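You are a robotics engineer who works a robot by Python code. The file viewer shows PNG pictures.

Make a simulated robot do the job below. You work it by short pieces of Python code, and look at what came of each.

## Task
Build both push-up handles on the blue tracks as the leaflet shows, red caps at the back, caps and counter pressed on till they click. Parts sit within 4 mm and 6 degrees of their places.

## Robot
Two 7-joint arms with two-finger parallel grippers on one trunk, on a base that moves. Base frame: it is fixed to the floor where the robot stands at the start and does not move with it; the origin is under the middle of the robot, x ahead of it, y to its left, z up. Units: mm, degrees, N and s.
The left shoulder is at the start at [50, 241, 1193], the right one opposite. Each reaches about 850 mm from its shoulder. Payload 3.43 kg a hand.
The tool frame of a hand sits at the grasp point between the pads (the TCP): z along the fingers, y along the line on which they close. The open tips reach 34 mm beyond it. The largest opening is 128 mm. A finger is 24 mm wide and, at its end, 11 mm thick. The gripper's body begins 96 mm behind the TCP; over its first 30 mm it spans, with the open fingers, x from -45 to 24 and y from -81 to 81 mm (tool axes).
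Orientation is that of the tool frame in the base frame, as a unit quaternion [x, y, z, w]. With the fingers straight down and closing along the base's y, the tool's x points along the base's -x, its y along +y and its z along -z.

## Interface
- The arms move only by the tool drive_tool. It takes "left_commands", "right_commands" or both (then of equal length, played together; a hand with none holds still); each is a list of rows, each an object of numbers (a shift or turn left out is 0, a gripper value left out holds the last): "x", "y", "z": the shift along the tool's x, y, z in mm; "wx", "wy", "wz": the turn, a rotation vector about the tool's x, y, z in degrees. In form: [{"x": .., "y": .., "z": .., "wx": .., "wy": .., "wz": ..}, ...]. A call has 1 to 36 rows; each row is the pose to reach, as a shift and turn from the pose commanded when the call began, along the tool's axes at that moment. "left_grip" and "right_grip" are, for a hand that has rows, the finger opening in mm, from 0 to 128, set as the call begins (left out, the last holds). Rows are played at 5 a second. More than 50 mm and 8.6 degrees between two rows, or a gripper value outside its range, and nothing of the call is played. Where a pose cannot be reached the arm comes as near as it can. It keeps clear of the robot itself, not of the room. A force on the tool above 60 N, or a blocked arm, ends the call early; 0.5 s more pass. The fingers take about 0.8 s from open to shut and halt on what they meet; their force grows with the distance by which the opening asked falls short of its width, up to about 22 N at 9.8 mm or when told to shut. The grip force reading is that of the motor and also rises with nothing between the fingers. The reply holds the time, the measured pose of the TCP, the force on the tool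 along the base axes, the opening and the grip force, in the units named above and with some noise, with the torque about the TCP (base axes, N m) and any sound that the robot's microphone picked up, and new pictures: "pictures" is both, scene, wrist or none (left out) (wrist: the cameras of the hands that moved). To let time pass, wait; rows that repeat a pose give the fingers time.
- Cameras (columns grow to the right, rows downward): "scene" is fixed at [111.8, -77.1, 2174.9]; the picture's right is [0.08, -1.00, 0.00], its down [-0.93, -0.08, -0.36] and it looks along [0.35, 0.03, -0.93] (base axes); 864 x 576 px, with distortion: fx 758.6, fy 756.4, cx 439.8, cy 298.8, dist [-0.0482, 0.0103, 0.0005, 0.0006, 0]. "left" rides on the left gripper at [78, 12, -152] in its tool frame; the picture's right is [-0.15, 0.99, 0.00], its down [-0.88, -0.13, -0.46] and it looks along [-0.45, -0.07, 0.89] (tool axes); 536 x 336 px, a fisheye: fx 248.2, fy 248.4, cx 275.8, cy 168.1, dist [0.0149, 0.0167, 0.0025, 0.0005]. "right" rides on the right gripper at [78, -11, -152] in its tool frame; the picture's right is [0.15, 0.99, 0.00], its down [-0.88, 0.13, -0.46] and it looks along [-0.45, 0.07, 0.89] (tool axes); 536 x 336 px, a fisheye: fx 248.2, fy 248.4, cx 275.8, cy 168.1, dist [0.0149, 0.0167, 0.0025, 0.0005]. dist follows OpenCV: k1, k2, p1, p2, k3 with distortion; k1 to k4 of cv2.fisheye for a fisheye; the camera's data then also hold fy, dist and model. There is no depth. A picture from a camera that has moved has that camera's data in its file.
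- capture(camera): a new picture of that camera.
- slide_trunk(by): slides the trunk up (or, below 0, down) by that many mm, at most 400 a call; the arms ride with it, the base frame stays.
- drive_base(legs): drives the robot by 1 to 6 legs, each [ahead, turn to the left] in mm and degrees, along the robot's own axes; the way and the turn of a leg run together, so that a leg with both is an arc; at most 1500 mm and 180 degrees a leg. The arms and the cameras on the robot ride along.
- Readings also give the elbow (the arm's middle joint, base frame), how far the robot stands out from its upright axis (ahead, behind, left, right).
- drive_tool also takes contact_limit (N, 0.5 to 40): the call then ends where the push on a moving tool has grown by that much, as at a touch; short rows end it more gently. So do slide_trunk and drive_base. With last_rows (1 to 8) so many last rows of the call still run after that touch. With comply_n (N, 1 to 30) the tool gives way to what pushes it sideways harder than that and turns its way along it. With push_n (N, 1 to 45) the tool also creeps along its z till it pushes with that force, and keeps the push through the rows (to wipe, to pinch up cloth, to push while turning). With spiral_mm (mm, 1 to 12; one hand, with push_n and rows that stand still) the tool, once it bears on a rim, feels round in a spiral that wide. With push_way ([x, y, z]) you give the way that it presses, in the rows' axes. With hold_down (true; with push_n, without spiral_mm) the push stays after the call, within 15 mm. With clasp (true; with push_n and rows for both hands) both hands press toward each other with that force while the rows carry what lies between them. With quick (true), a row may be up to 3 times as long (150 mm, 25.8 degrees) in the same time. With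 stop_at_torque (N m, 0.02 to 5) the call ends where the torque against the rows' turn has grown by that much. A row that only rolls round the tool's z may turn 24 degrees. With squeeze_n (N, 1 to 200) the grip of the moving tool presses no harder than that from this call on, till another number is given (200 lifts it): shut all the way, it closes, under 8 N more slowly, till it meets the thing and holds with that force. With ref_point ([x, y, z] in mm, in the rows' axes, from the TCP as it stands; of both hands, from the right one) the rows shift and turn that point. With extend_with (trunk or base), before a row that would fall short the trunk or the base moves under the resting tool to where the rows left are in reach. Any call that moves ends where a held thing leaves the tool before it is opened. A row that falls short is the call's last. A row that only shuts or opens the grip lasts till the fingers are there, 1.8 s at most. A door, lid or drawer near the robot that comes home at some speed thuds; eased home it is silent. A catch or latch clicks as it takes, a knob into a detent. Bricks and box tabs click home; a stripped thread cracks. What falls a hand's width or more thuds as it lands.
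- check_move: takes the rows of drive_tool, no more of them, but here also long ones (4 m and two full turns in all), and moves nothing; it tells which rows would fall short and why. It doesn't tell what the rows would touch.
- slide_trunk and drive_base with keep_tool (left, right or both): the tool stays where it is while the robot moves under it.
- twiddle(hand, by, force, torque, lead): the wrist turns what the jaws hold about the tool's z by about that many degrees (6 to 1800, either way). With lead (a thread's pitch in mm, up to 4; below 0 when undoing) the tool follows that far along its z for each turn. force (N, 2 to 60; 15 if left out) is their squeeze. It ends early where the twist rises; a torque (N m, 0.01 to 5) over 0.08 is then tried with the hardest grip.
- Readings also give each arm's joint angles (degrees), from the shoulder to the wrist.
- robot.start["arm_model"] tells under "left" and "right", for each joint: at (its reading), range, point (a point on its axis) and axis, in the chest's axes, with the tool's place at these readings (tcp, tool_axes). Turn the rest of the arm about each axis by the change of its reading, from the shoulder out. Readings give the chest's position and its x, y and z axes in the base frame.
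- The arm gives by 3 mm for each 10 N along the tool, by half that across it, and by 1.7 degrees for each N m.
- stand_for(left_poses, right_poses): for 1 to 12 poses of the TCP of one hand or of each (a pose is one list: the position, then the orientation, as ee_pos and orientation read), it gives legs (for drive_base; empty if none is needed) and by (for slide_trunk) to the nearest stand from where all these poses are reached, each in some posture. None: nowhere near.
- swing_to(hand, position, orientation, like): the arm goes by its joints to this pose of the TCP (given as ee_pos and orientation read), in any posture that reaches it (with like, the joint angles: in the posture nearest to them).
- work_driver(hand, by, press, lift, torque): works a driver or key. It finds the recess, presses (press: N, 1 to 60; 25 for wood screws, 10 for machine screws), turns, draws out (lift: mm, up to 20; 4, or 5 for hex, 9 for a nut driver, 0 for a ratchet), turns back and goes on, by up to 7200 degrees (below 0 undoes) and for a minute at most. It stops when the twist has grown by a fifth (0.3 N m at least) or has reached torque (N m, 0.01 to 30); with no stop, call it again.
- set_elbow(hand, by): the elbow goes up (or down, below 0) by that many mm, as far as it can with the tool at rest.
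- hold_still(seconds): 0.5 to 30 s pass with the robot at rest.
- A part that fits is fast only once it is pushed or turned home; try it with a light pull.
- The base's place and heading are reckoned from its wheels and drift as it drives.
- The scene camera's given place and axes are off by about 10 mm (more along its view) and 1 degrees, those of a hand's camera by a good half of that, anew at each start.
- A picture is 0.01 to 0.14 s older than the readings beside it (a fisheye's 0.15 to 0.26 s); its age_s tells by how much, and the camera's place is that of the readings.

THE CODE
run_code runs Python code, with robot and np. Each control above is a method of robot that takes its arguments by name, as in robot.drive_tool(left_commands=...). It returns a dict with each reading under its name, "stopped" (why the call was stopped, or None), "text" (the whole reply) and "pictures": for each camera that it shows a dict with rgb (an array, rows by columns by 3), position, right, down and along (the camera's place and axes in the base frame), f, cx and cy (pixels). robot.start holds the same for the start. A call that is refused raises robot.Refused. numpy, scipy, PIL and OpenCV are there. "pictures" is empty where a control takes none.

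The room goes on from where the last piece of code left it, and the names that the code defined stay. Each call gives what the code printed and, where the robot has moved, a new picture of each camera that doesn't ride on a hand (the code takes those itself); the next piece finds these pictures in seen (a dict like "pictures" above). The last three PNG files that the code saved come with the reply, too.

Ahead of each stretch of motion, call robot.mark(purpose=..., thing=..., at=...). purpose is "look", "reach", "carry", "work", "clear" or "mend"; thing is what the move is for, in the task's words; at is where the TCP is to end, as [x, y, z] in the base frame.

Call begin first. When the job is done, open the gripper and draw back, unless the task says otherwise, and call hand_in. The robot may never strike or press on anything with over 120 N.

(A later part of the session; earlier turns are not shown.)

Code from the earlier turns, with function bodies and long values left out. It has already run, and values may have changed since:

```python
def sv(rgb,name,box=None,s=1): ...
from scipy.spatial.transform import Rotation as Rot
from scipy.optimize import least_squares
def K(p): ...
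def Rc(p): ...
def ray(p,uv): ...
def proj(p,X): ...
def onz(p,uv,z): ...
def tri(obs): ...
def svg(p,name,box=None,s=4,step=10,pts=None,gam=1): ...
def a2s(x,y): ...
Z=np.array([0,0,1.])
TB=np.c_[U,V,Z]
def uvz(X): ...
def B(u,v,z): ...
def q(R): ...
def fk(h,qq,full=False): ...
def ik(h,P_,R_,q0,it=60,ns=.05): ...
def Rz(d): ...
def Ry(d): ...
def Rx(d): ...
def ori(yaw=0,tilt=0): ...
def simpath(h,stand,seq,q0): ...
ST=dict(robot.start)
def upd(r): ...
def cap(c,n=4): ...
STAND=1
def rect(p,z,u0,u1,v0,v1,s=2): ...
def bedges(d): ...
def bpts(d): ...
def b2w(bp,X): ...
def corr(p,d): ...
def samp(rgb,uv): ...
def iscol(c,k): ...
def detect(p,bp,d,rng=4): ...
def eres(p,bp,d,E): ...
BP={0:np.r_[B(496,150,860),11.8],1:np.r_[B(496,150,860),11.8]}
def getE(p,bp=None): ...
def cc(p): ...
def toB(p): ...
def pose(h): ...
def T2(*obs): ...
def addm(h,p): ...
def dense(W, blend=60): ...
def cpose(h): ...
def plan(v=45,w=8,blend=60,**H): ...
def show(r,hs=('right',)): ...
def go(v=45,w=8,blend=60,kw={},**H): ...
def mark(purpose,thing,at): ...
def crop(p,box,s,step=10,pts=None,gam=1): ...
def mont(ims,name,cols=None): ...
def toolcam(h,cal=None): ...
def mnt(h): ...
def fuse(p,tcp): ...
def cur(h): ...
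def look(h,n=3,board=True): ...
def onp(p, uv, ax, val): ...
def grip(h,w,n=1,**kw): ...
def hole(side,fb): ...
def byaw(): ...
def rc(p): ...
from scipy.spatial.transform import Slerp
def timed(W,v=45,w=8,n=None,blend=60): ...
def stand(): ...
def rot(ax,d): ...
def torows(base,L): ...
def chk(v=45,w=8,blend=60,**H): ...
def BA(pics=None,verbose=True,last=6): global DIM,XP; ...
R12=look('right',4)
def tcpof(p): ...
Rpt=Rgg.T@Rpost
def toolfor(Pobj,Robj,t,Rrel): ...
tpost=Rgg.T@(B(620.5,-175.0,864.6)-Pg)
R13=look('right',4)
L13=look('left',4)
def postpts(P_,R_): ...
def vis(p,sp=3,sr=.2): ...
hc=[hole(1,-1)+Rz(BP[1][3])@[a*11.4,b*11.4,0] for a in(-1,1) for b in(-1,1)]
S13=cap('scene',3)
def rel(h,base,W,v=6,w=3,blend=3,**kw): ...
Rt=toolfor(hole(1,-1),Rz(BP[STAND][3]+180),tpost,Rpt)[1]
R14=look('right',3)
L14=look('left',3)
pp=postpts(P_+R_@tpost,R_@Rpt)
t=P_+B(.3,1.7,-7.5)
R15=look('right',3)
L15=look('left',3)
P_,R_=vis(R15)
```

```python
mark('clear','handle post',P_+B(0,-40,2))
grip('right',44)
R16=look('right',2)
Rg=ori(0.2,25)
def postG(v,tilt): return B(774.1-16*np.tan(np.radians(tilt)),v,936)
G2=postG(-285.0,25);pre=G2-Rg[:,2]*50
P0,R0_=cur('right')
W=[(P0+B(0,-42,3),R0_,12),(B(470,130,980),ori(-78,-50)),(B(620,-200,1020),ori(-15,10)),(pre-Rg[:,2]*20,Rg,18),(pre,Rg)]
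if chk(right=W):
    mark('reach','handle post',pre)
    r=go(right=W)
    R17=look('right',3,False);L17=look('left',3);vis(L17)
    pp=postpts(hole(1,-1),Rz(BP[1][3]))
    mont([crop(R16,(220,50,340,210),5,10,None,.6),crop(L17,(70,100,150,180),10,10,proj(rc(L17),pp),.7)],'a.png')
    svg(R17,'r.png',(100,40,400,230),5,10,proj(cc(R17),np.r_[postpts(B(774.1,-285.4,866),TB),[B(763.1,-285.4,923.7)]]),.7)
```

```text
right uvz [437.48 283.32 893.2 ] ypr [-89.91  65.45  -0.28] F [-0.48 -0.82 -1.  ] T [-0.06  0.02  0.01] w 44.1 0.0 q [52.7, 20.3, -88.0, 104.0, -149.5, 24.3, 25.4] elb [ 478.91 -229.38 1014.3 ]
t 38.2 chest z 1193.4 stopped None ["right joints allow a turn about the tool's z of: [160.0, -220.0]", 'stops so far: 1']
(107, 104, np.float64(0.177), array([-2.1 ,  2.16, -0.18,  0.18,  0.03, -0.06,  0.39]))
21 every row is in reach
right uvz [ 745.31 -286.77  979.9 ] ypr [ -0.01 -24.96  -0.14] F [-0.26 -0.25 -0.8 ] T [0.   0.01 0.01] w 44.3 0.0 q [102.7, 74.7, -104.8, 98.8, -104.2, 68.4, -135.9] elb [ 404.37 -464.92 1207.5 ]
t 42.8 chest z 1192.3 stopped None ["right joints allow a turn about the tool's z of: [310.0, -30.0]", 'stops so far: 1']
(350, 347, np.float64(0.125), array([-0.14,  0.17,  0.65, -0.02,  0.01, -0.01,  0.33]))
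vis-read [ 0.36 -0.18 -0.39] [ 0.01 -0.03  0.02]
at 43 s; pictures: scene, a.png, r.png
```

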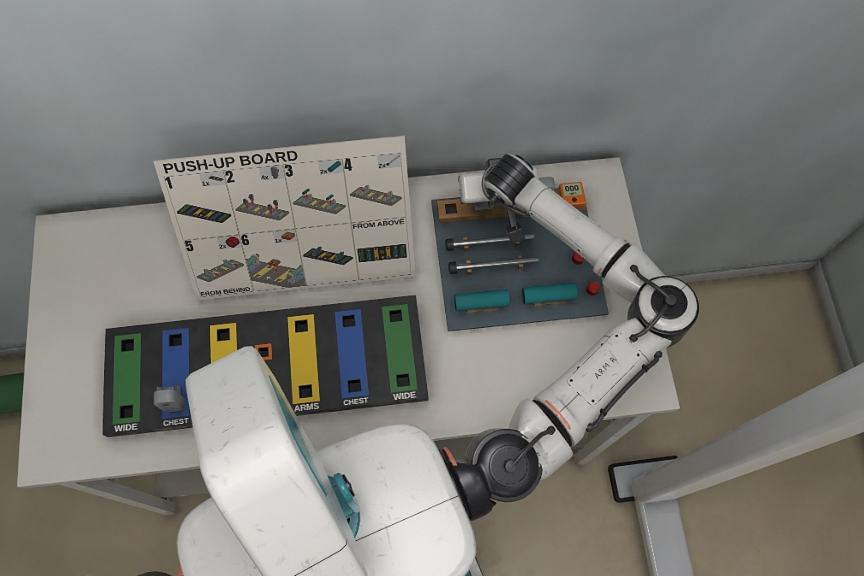

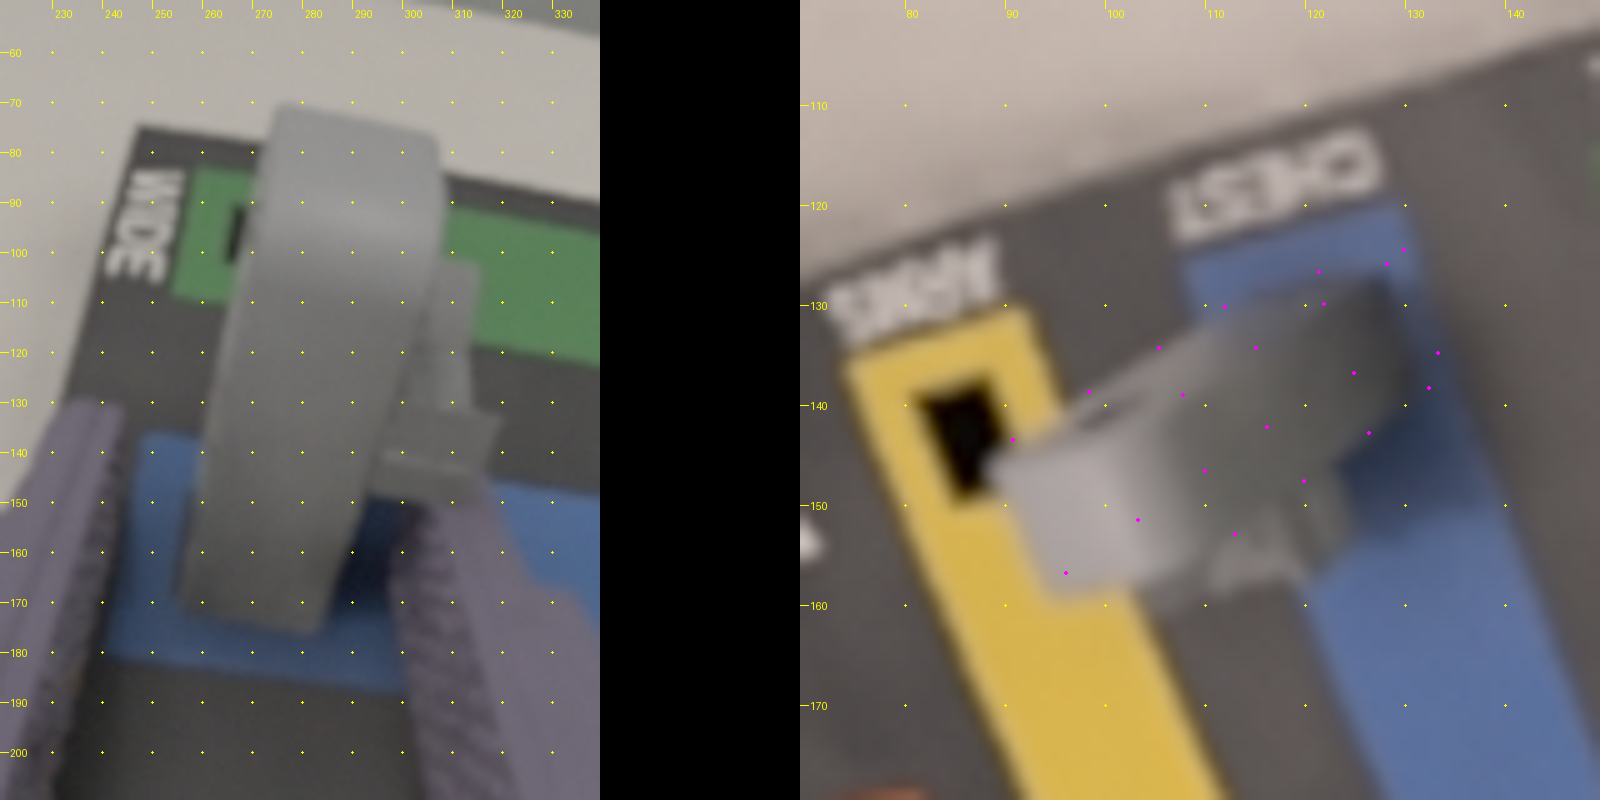

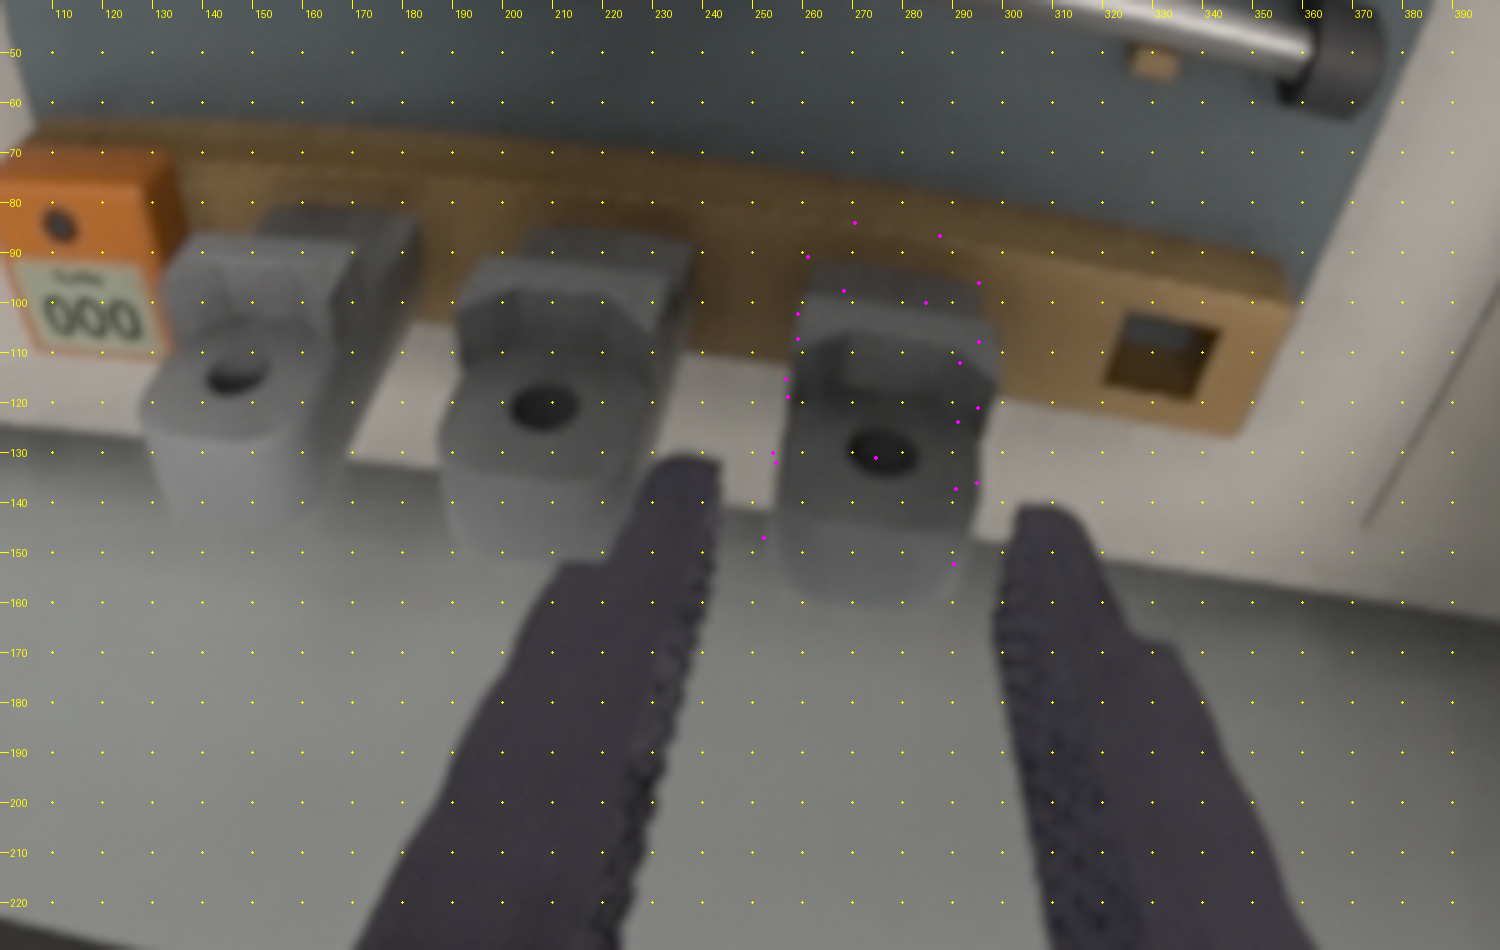

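```python
h=onp(R17,[(276,130.2),(208.3,121),(146.8,114.2)],2,924);print(h)
G2=B(h[0,0]+11-16*np.tan(np.radians(25)),h[0,1],935)
mark('reach','handle post',G2)
r=rel('right',R17['tcp'],[(G2,Rg)],v=14)
if not r['stopped'] and np.linalg.norm(ST['right_contact_force'])<4:
    R18=look('right',3,False)
    grip('right',0)
    R19=look('right',3,False)
    mark('carry','handle post',G2+Z*36)
    r=rel('right',(G2,Rg),[(G2+Z*36,Rg)],v=14)
    R20=look('right',3,False)
    mont([crop(p,(220,80,330,210),5,gam=.6) for p in (R18,R19,R20)],'a.png')
```

```text
[[ 761.45 -284.54  924.  ]
 [ 761.2  -344.46  924.  ]
 [ 760.95 -404.5   924.  ]]
right uvz [ 765.23 -282.86  936.  ] ypr [  0.58 -24.96  -0.15] F [-0.35  0.28 -0.7 ] T [-0.02 -0.01  0.  ] w 44.3 0.0 q [96.8, 70.7, -106.2, 92.8, -105.5, 61.1, -136.2] elb [ 422.67 -453.62 1200.3 ]
t 44.3 chest z 1192.3 stopped None ["right joints allow a turn about the tool's z of: [310.0, -30.0]", 'stops so far: 1']
right uvz [ 765.19 -283.06  935.9 ] ypr [  0.13 -25.     0.3 ] F [ 0.51 -0.51  0.8 ] T [-0.04 -0.    0.  ] w 35.9 22.1 q [96.8, 70.9, -106.2, 92.8, -105.3, 60.9, -136.3] elb [ 422.51 -455.84 1200.1 ]
t 45.3 chest z 1192.3 stopped None ["right joints allow a turn about the tool's z of: [310.0, -30.0]", 'stops so far: 1']
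right uvz [ 766.44 -282.91  969.3 ] ypr [  0.13 -25.     0.3 ] F [-0.53  0.42 -0.8 ] T [ 0.01 -0.02  0.  ] w 35.9 21.7 q [99.9, 71.5, -103.7, 93.4, -103.3, 66.0, -138.1] elb [ 416.86 -453.53 1208.  ]
t 46.7 chest z 1192.3 stopped None ["right joints allow a turn about the tool's z of: [310.0, -30.0]", 'stops so far: 1']
at 47 s; pictures: scene, a.png
```

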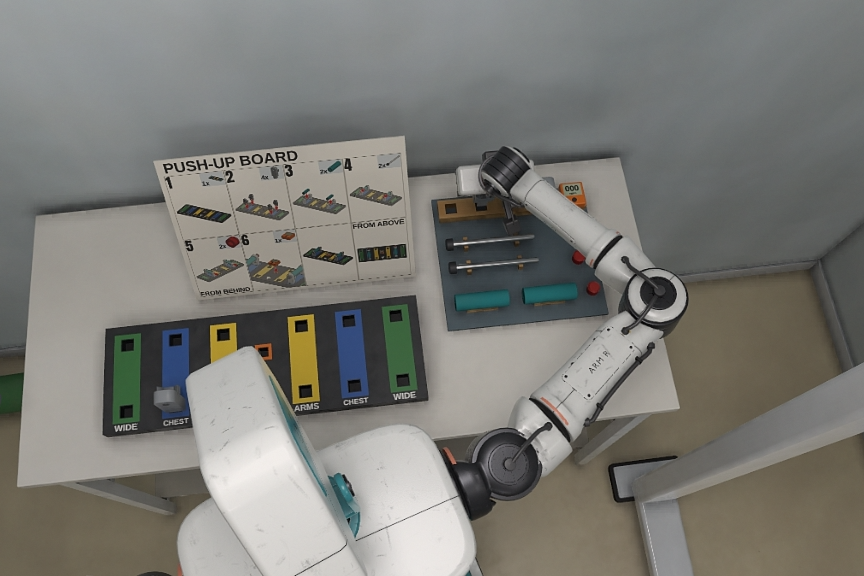

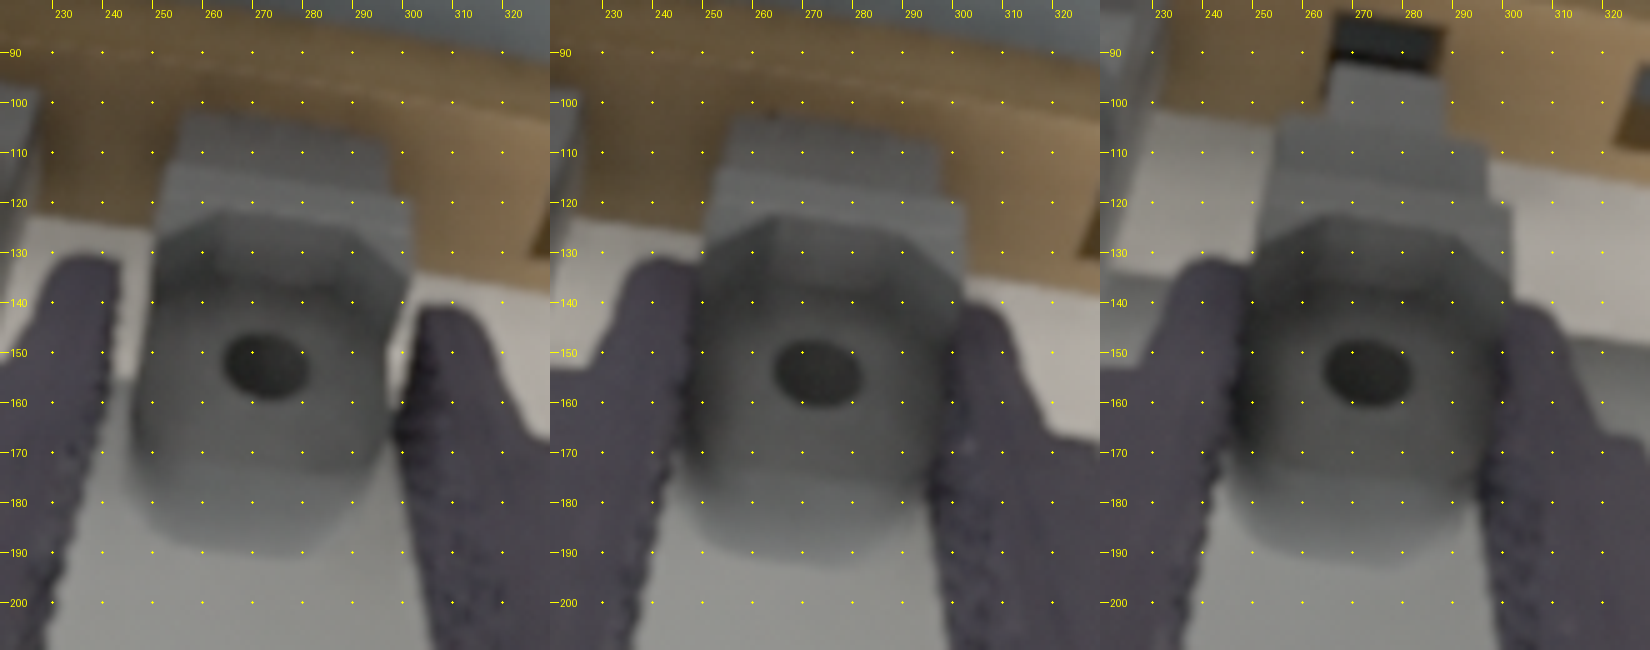

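```python
def fitpost(obs,t0,R0p):
    tc=toolcam('right');X=np.array([o[0] for o in obs],float);uv=np.array([o[1] for o in obs])
    def un(x): return t0+R0p@x[:3],R0p@Rot.from_rotvec(np.radians(x[3:])).as_matrix()
    def f(x):
        t,R=un(x);return np.r_[(proj(tc,X@R.T+t)-uv).ravel()/.5,x/[2,1,.7,.5,1,.5]]
    s=least_squares(f,np.zeros(6));print(s.x,s.fun[:-6]*.5);return un(s.x)
Pg,Rgg=R19['tcp']
t0=Rgg.T@(B(773.5,-283,866)-Pg);t0[1]=0;R0p=ori(0,25).T@TB
tpost,Rpt=fitpost([((-11,0,58),(273.1,154.2)),((-11,-18,0),(255.3,102.3)),((-11,18,0),(298,108)),((-10,-10,-18),(266.3,91.5)),((-10,10,-18),(288.5,94.3))],t0,R0p)
hov=toolfor(hole(1,1)+Z*26,Rz(BP[STAND][3]),tpost,Rpt);print(uvz(hov[0]))
W=[(B(720,-275,988),Rg),(B(580,-160,988),Rg),(hov[0]+B(0,-25,22),hov[1],25),hov]
if chk(right=W):
    mark('carry','handle post',hov[0])
    r=go(v=40,right=W)
    R21=look('right',3);P_,R_=vis(R21);print('peg err',uvz(P_+R_@(tpost+Rpt@[0,0,-18])-hole(1,1)))
    def hcs(s,fb): return np.array([hole(s,fb)+Rz(BP[STAND][3])@[a*11.4,b*11.4,0] for a in(-1,1) for b in(-1,1)])
    pp=postpts(P_+R_@tpost,R_@Rpt)
    svg(R21,'r.png',None,3,20,gam=.8);svg(R21,'a.png',(230,70,320,170),10,10,proj(rc(R21),np.r_[pp,hcs(1,1)]),.6)
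```

```text
[ 1.13 -0.14  0.15 -0.42 -0.79  0.19] [-0.19  0.49  0.55 -0.96 -0.49 -0.72  0.34  0.36 -0.12  0.7 ]
[552.02 312.59 960.9 ]
19 right hand would fall short: row 17, 18, 19 (row 17: the arm would meet the robot's body; short by 20.0 mm and 0.0 degrees; no clear posture reaches the last pose from here; it does with the tool turned by [7.0, 12.0, 4.0] degrees about the base axes; with extend_with the robot looks for a place from which the rows are in reach)
at 47 s; pictures: scene
```

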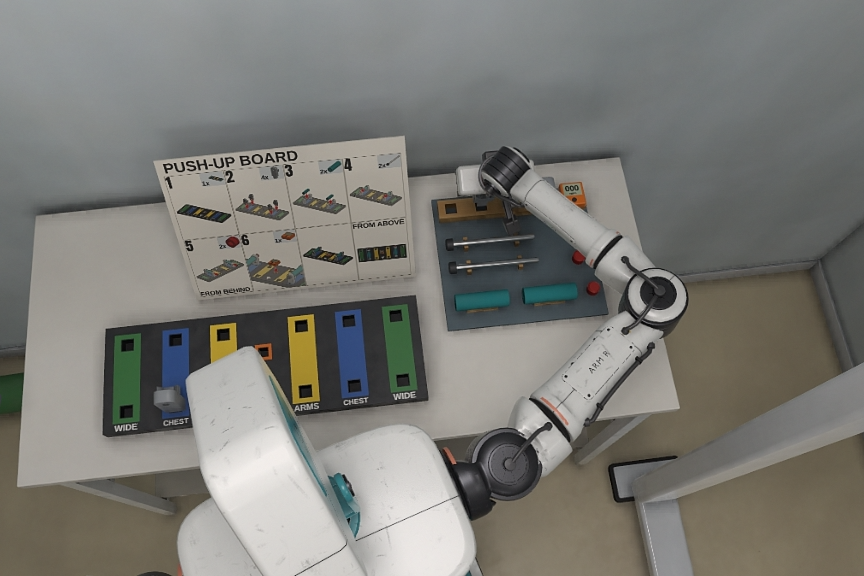

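```python
S20=cap('scene',6);S20['stand']=0;L20=look('left',6);vis(L20)
def w2b(X): return (np.array(X)-BP[STAND][:3])@Rz(BP[STAND][3])
pp=postpts(hole(1,-1),Rz(BP[1][3]))
mont([crop(S13,(140,370,200,425),10,10,None,.7),crop(S20,(140,370,200,425),10,10,proj(toB(S20),w2b(pp)),.7),crop(L13,(75,115,135,170),10,10,None,.7),crop(L20,(75,115,135,170),10,10,proj(rc(L20),pp),.7)],'a.png',2)
def chkat(st,h,W):
    s0=stand();Rr=Rz(s0[2]-st[2]);f=lambda p:Rr@(np.array(p)-B(st[0],st[1],0))+B(s0[0],s0[1],0)+Z*(s0[3]-(st[3] if len(st)>3 else s0[3]))
    return chk(**{h:[(f(w[0]),Rr@w[1])+tuple(w[2:]) for w in W]})
chkat((45,-24,35),'right',[(B(460,40,988),Rg),hov,(hov[0]-Z*27,hov[1]),(B(600,-100,1000),Rg),(postG(-405,25),Rg)])
```

```text
(348, 345, np.float64(0.13), array([-0.56,  0.36,  0.08, -0.03,  0.03, -0.01,  0.33]))
vis-read [ 0.28 -0.54  0.16] [ 0.02 -0.04  0.02]
34 every row is in reach
at 47 s; pictures: scene, a.png
```

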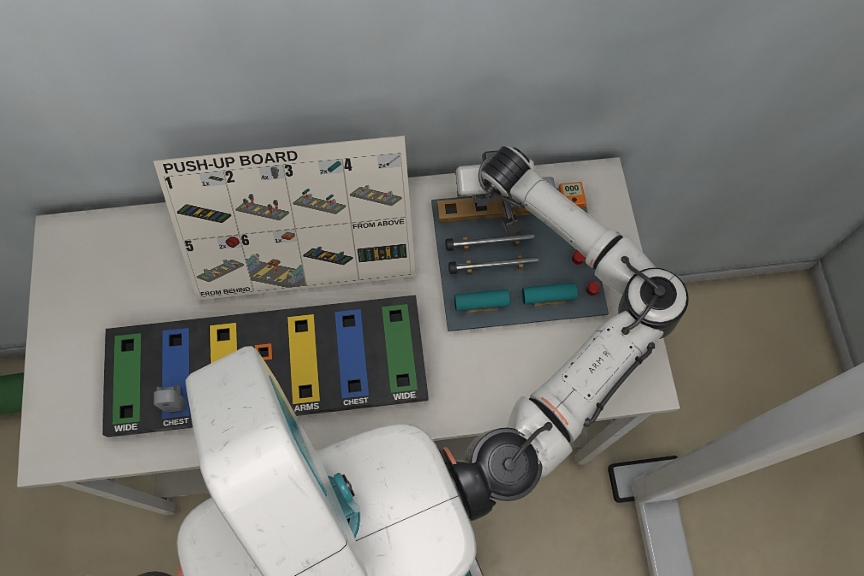

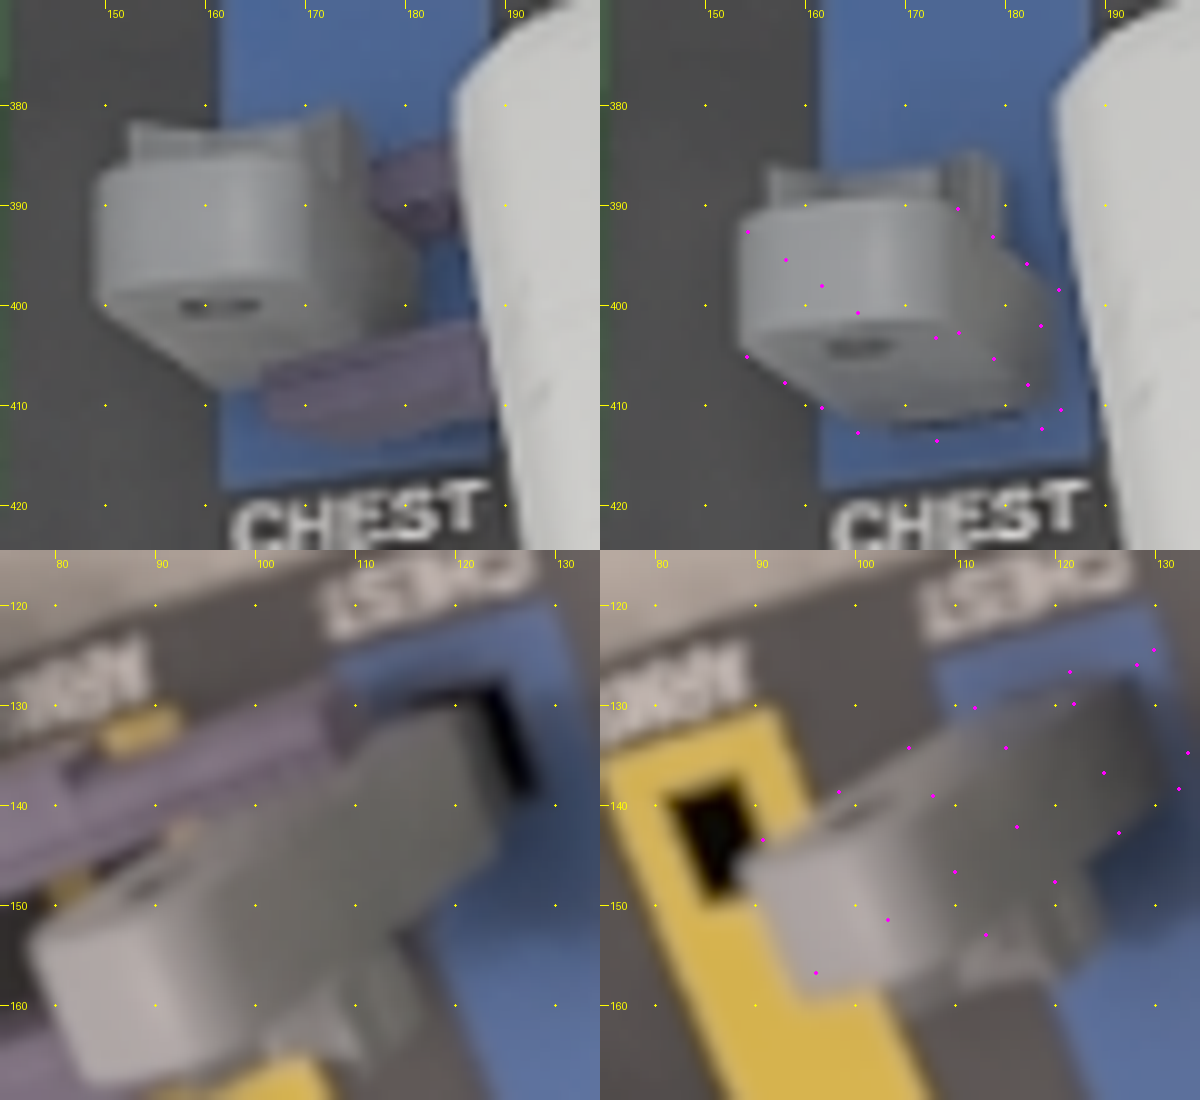

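```python
mark('carry','handle post',hov[0])
r=go(v=40,right=[(B(720,-275,988),Rg),(B(570,-140,988),ori(-10,25))])
if not r['stopped']:
    R21=look('right',3)
    r=upd(robot.drive_base(legs=[[-69,18.3]]));show(r,['right','left']);print(stand())
    STAND=2;BP[2]=BP[1].copy()
    R22=look('right',3);P_,R_=vis(R22)
    svg(R22,'r.png',None,3,20,gam=.8)
```

```text
right uvz [ 570.89 -138.78  990.  ] ypr [ -9.63 -25.07  -0.25] F [-0.69  0.14 -0.1 ] T [-0.02  0.    0.01] w 35.9 22.3 q [103.2, 62.1, -102.0, 136.4, -110.5, 90.2, -79.1] elb [ 451.04 -420.52 1226.8 ]
t 48.7 chest z 1192.5 stopped None ["right joints allow a turn about the tool's z of: [250.0, -90.0]", 'stops so far: 1']
(125, 124, np.float64(0.135), array([-1.91,  0.64,  1.66, -0.04, -0.05, -0.14,  0.47]))
right uvz [530.02 -16.54 990.1 ] ypr [  8.33 -25.26   0.21] F [ 0.22  0.57 -0.4 ] T [ 0.03 -0.02 -0.03] w 35.9 21.6 q [103.2, 62.5, -101.9, 136.6, -110.7, 89.9, -79.1] elb [ 506.72 -321.21 1223.6 ]
left uvz [ 177.66  613.74 1060.8 ] ypr [18.11  0.06 -0.22] F [-0.2  -0.47 -0.8 ] T [-0.   -0.01 -0.02] w 35.9 0.0 q [113.3, 65.6, -103.3, 82.8, 98.7, -99.2, 0.0] elb [ -98.95  501.43 1246.6 ]
t 50.7 chest z 1192.7 stopped None ['stops so far: 1']
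(np.float64(47.1280066606634), np.float64(-25.271545029785287), 35.2, 1192.7)
(293, 289, np.float64(0.174), array([-1.84, -0.16, -0.59,  0.07, -0.14,  0.1 ,  0.42]))
vis-read [-0.01 -2.34  0.21] [-0.02  0.05 -0.16]
at 51 s; pictures: scene, r.png
```

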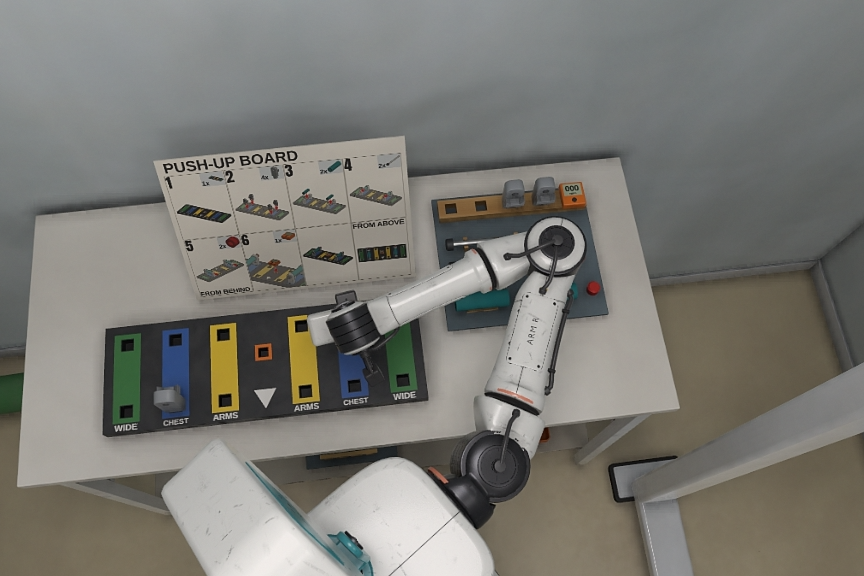

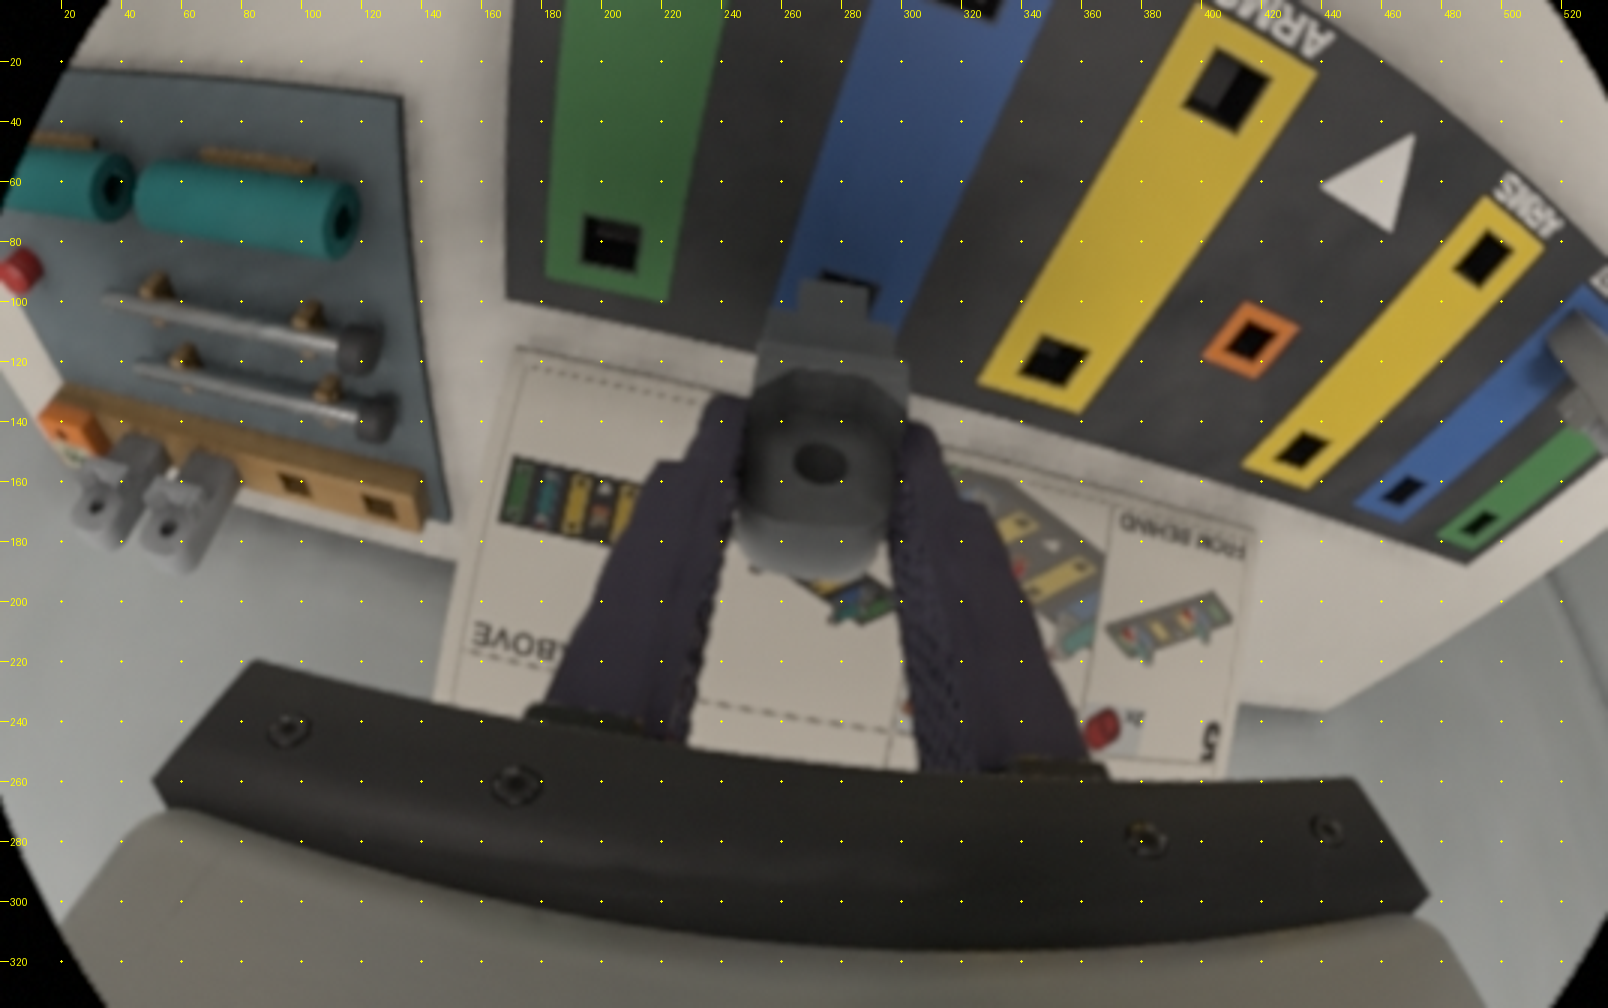

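```python
def timed(W,v=45,w=8,n=None,blend=60):
    D=dense(W,blend);Pp=np.array([d[0] for d in D]);Rr=Rot.from_matrix([d[1] for d in D])
    ds=np.maximum(np.linalg.norm(np.diff(Pp,axis=0),axis=1)/v,np.degrees((Rr[1:]*Rr[:-1].inv()).magnitude())/w)+1e-7
    s=np.r_[0,np.cumsum(ds)]
    tail=[.008,.09,.33,.7,1] if v>20 else ([.03,.3,.7,1] if v>7 else [.3,.7,1])
    def prof(n):
        k=np.arange(n);return np.minimum(np.minimum(1,(k+1)/2.5),np.interp(n-k,np.arange(len(tail))+1,tail))
    if n is None:
        n=2
        while prof(n).sum()<s[-1]: n+=1
    sp=prof(n);ss=np.clip(np.cumsum(sp)/sp.sum()*s[-1],0,s[-1])
    return list(zip(np.array([np.interp(ss,s,Pp[:,i]) for i in range(3)]).T,Slerp(s,Rr)(ss).as_matrix()))
R21['sig']=4;R16['sig']=2
BA(last=10)
def hcs(s,fb): return np.array([hole(s,fb)+Rz(BP[STAND][3])@[a*11.4,b*11.4,0] for a in(-1,1) for b in(-1,1)])
hov=toolfor(hole(1,1)+Z*26,Rz(BP[STAND][3]),tpost,Rpt)
W=[(hov[0]+B(0,-10,25),hov[1],25),hov]
def pegview(s,fb):
    global P_,R_,RP
    RP=look('right',3);P_,R_=vis(RP);print('peg err',uvz(P_+R_@(tpost+Rpt@[0,0,-18])-hole(s,fb)))
    pp=postpts(P_+R_@tpost,R_@Rpt)
    svg(RP,'r.png',None,2.5,20,gam=.8);svg(RP,'a.png',(230,70,320,170),10,10,proj(rc(RP),np.r_[pp,hcs(s,fb)]),.6)
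if chk(right=W):
    mark('carry','handle post',hov[0])
    r=go(v=40,right=W);pegview(1,1)
```

```text
cost 353.5 fing [-0.15  0.16  1.06 -0.72]
left [-1.99  8.08  1.45  0.31  0.7   0.05] [0.22 0.31 0.46 0.05 0.03 0.04]
right [ 1.25  0.02  4.5  -0.12  0.56 -0.2 ] [0.22 0.2  0.43 0.03 0.04 0.04]
dim [ 72.07 160.09 248.24  23.83  83.01  62.52  11.4   20.     9.06  15.  ]
bp [498.77 154.49 866.07  12.3 ] 0.2967154615297403 [0.62 0.47 0.09]
left 228 [ 0.06  0.06 -0.02 -0.02 -0.03  0.07  0.34]
right 93 [-0.05  0.23 -0.45  0.01  0.02 -0.02  0.39]
left 232 [-0.22  0.29  0.14 -0.03  0.06 -0.02  0.32]
right 94 [-0.66  0.41 -0.53  0.04 -0.04  0.02  0.38]
left 232 [-0.02  0.08  0.12 -0.02  0.02 -0.01  0.34]
right 104 [-1.04  0.73 -0.24  0.03 -0.01 -0.01  0.39]
left 347 [ 0.09  0.09  0.12 -0.01  0.03 -0.01  0.33]
left 345 [-0.19  0.22  0.01 -0.03  0.   -0.01  0.33]
right 124 [-1.19  0.36  1.69 -0.16 -0.12 -0.14  0.46]
right 289 [ 0.01 -0.07  0.06  0.   -0.   -0.    0.42]
12 every row is in reach
right uvz [550.62 314.85 960.7 ] ypr [  0.02 -24.34   0.74] F [-0.2  -0.98 -0.1 ] T [ 0.05 -0.04  0.  ] w 35.9 22.2 q [93.1, -3.1, -99.4, 57.0, -106.5, 85.3, -83.6] elb [ 457.44   11.6  1206.  ]
t 53.3 chest z 1192.9 stopped None ["right joints allow a turn about the tool's z of: [270.0, -90.0]", 'stops so far: 1']
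(200, 197, np.float64(0.141), array([-0.79,  2.24, -1.91, -0.06, -0.04, -0.04,  0.44]))
vis-read [ 0.17 -0.76  3.1 ] [-0.05 -0.05 -0.01]
peg err [-0.47 -0.2   9.9 ]
at 53 s; pictures: scene, r.png, a.png
```

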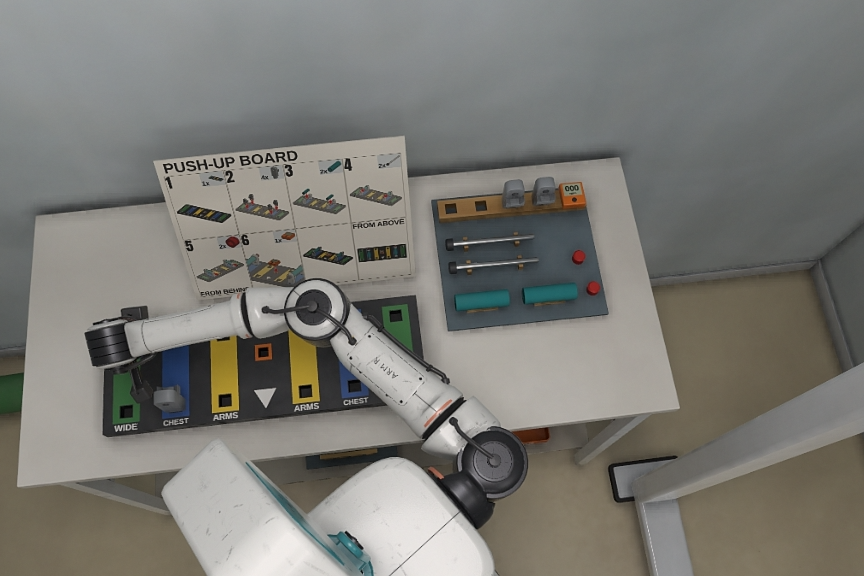

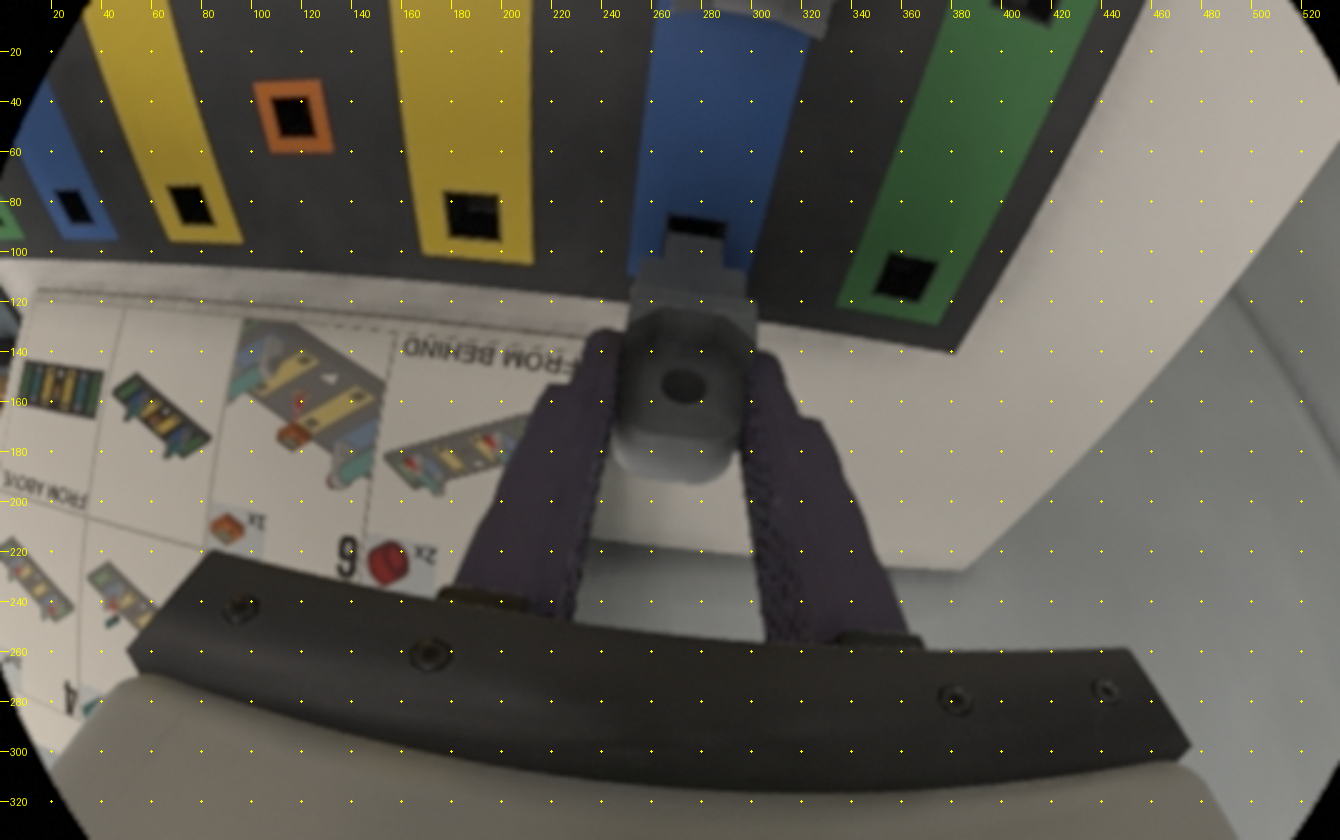

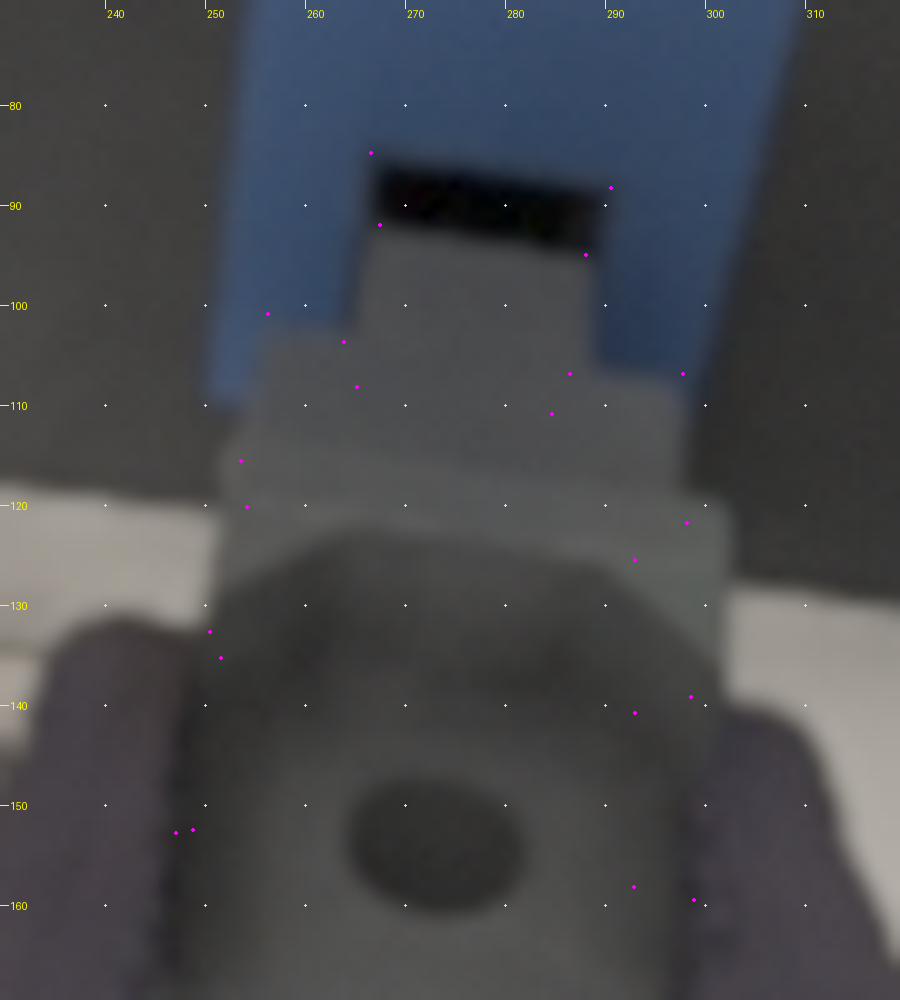

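```python
def seat(s,fb,yaw,du=0,dv=0,dz=-1.5):
    Pt,Rt=toolfor(hole(s,fb)+B(du,dv,dz),Rz(BP[STAND][3]+yaw),tpost,Rpt)
    P0=P_.copy();P0[2]=(P_[2]+RP['tcp'][0][2])/2
    mark('carry','handle post',Pt)
    return rel('right',(P0,R_),[(np.r_[Pt[:2],P0[2]-3],Rt),(Pt,Rt)],v=5,contact_limit=6)
r=seat(1,1,0);pegview(1,1)
```

```text
right uvz [553.09 314.44 934.2 ] ypr [  0.23 -24.05   0.25] F [ 0.6  0.9 -0.7] T [ 0.03 -0.05  0.03] w 35.8 22.5 q [90.5, -3.7, -100.8, 55.4, -107.6, 83.2, -83.5] elb [ 456.08   15.36 1195.  ]
t 55.4 chest z 1192.9 stopped None ["right joints allow a turn about the tool's z of: [270.0, -90.0]", 'stops so far: 1']
(188, 187, np.float64(0.177), array([-0.58, -0.3 , -1.31, -0.1 ,  0.11,  0.07,  0.46]))
vis-read [-0.95 -0.35  0.79] [ 0.13 -0.07  0.04]
peg err [  0.8   -0.1  -18.83]
at 55 s; pictures: scene, r.png, a.png
```

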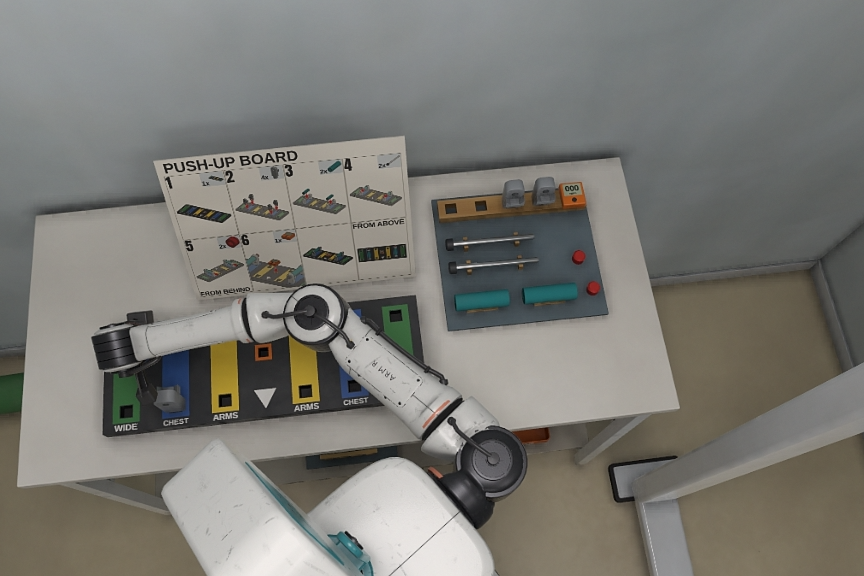

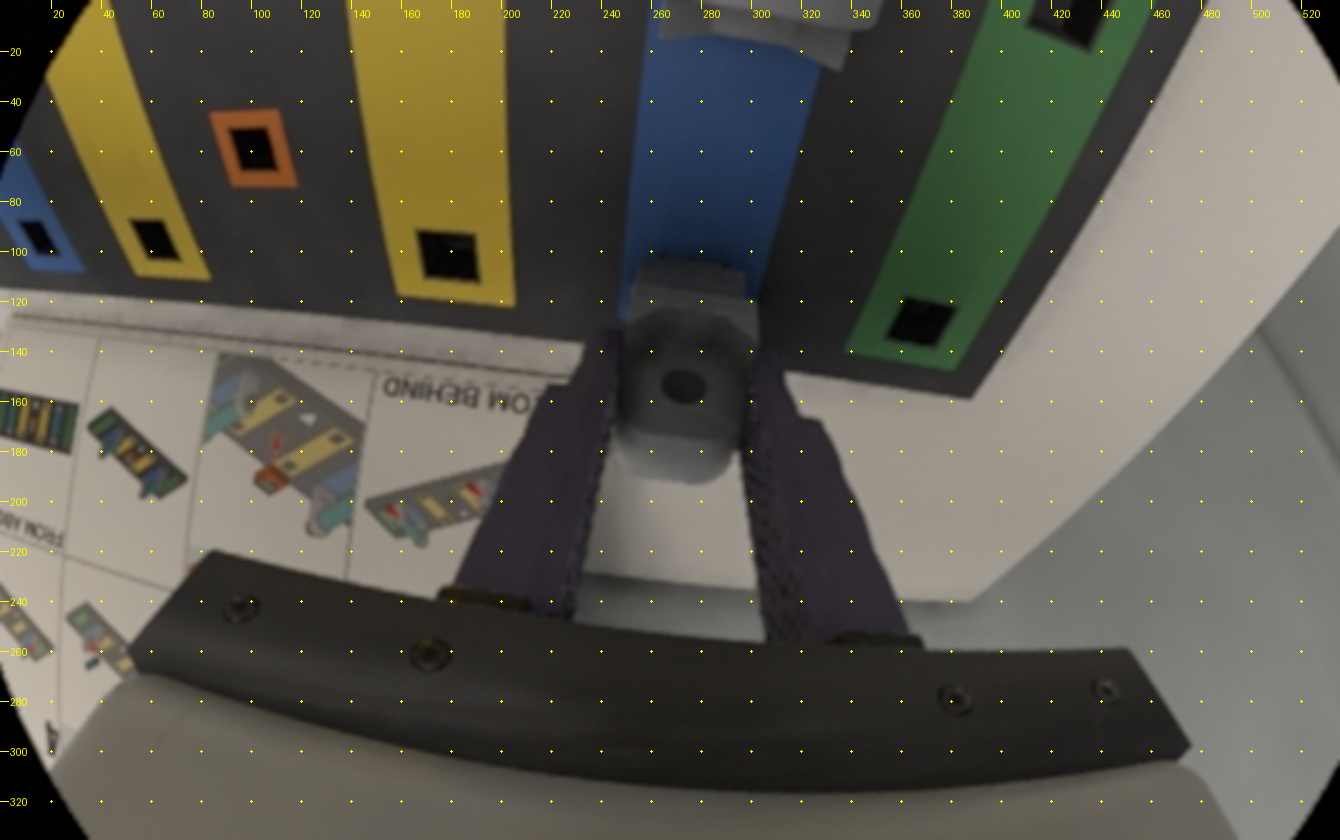

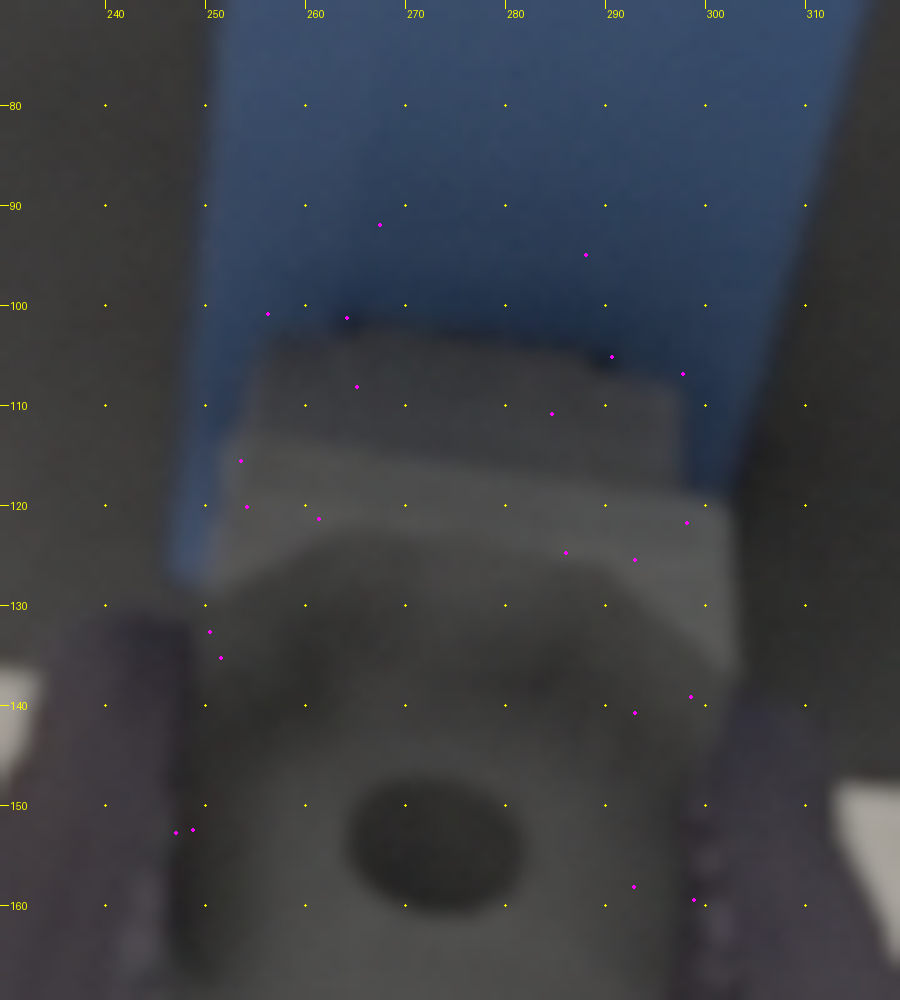

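```python
mark('work','handle post',P_-Z*3)
r=rel('right',(P_,R_),[(P_-Z*6,R_)],v=2,contact_limit=6);pegview(1,1)
```

```text
right uvz [553.11 314.54 933.9 ] ypr [  0.23 -24.05   0.25] F [ 0.35 -0.28  0.8 ] T [ 0.01 -0.02  0.  ] w 35.8 22.0 q [90.5, -3.8, -100.8, 55.3, -107.6, 83.1, -83.5] elb [ 456.08   15.36 1195.  ]
t 56.9 chest z 1192.8 stopped stopped in row 5 (right hand): the force on the tool changed by as much as was asked; the commanded pose now lies on the row's line, as far along as the tool got ["right joints allow a turn about the tool's z of: [270.0, -90.0]", 'stops so far: 1', "stopped in row 5 (right hand): the force on the tool changed by as much as was asked; the commanded pose now lies on the row's line, as far along as the tool got"]
(191, 188, np.float64(0.164), array([-0.11, -0.92, -0.45, -0.03,  0.03,  0.04,  0.45]))
vis-read [-0.88 -0.17 -0.36] [ 0.05 -0.05  0.01]
peg err [  0.81   0.05 -20.26]
at 57 s; pictures: scene, r.png, a.png
```

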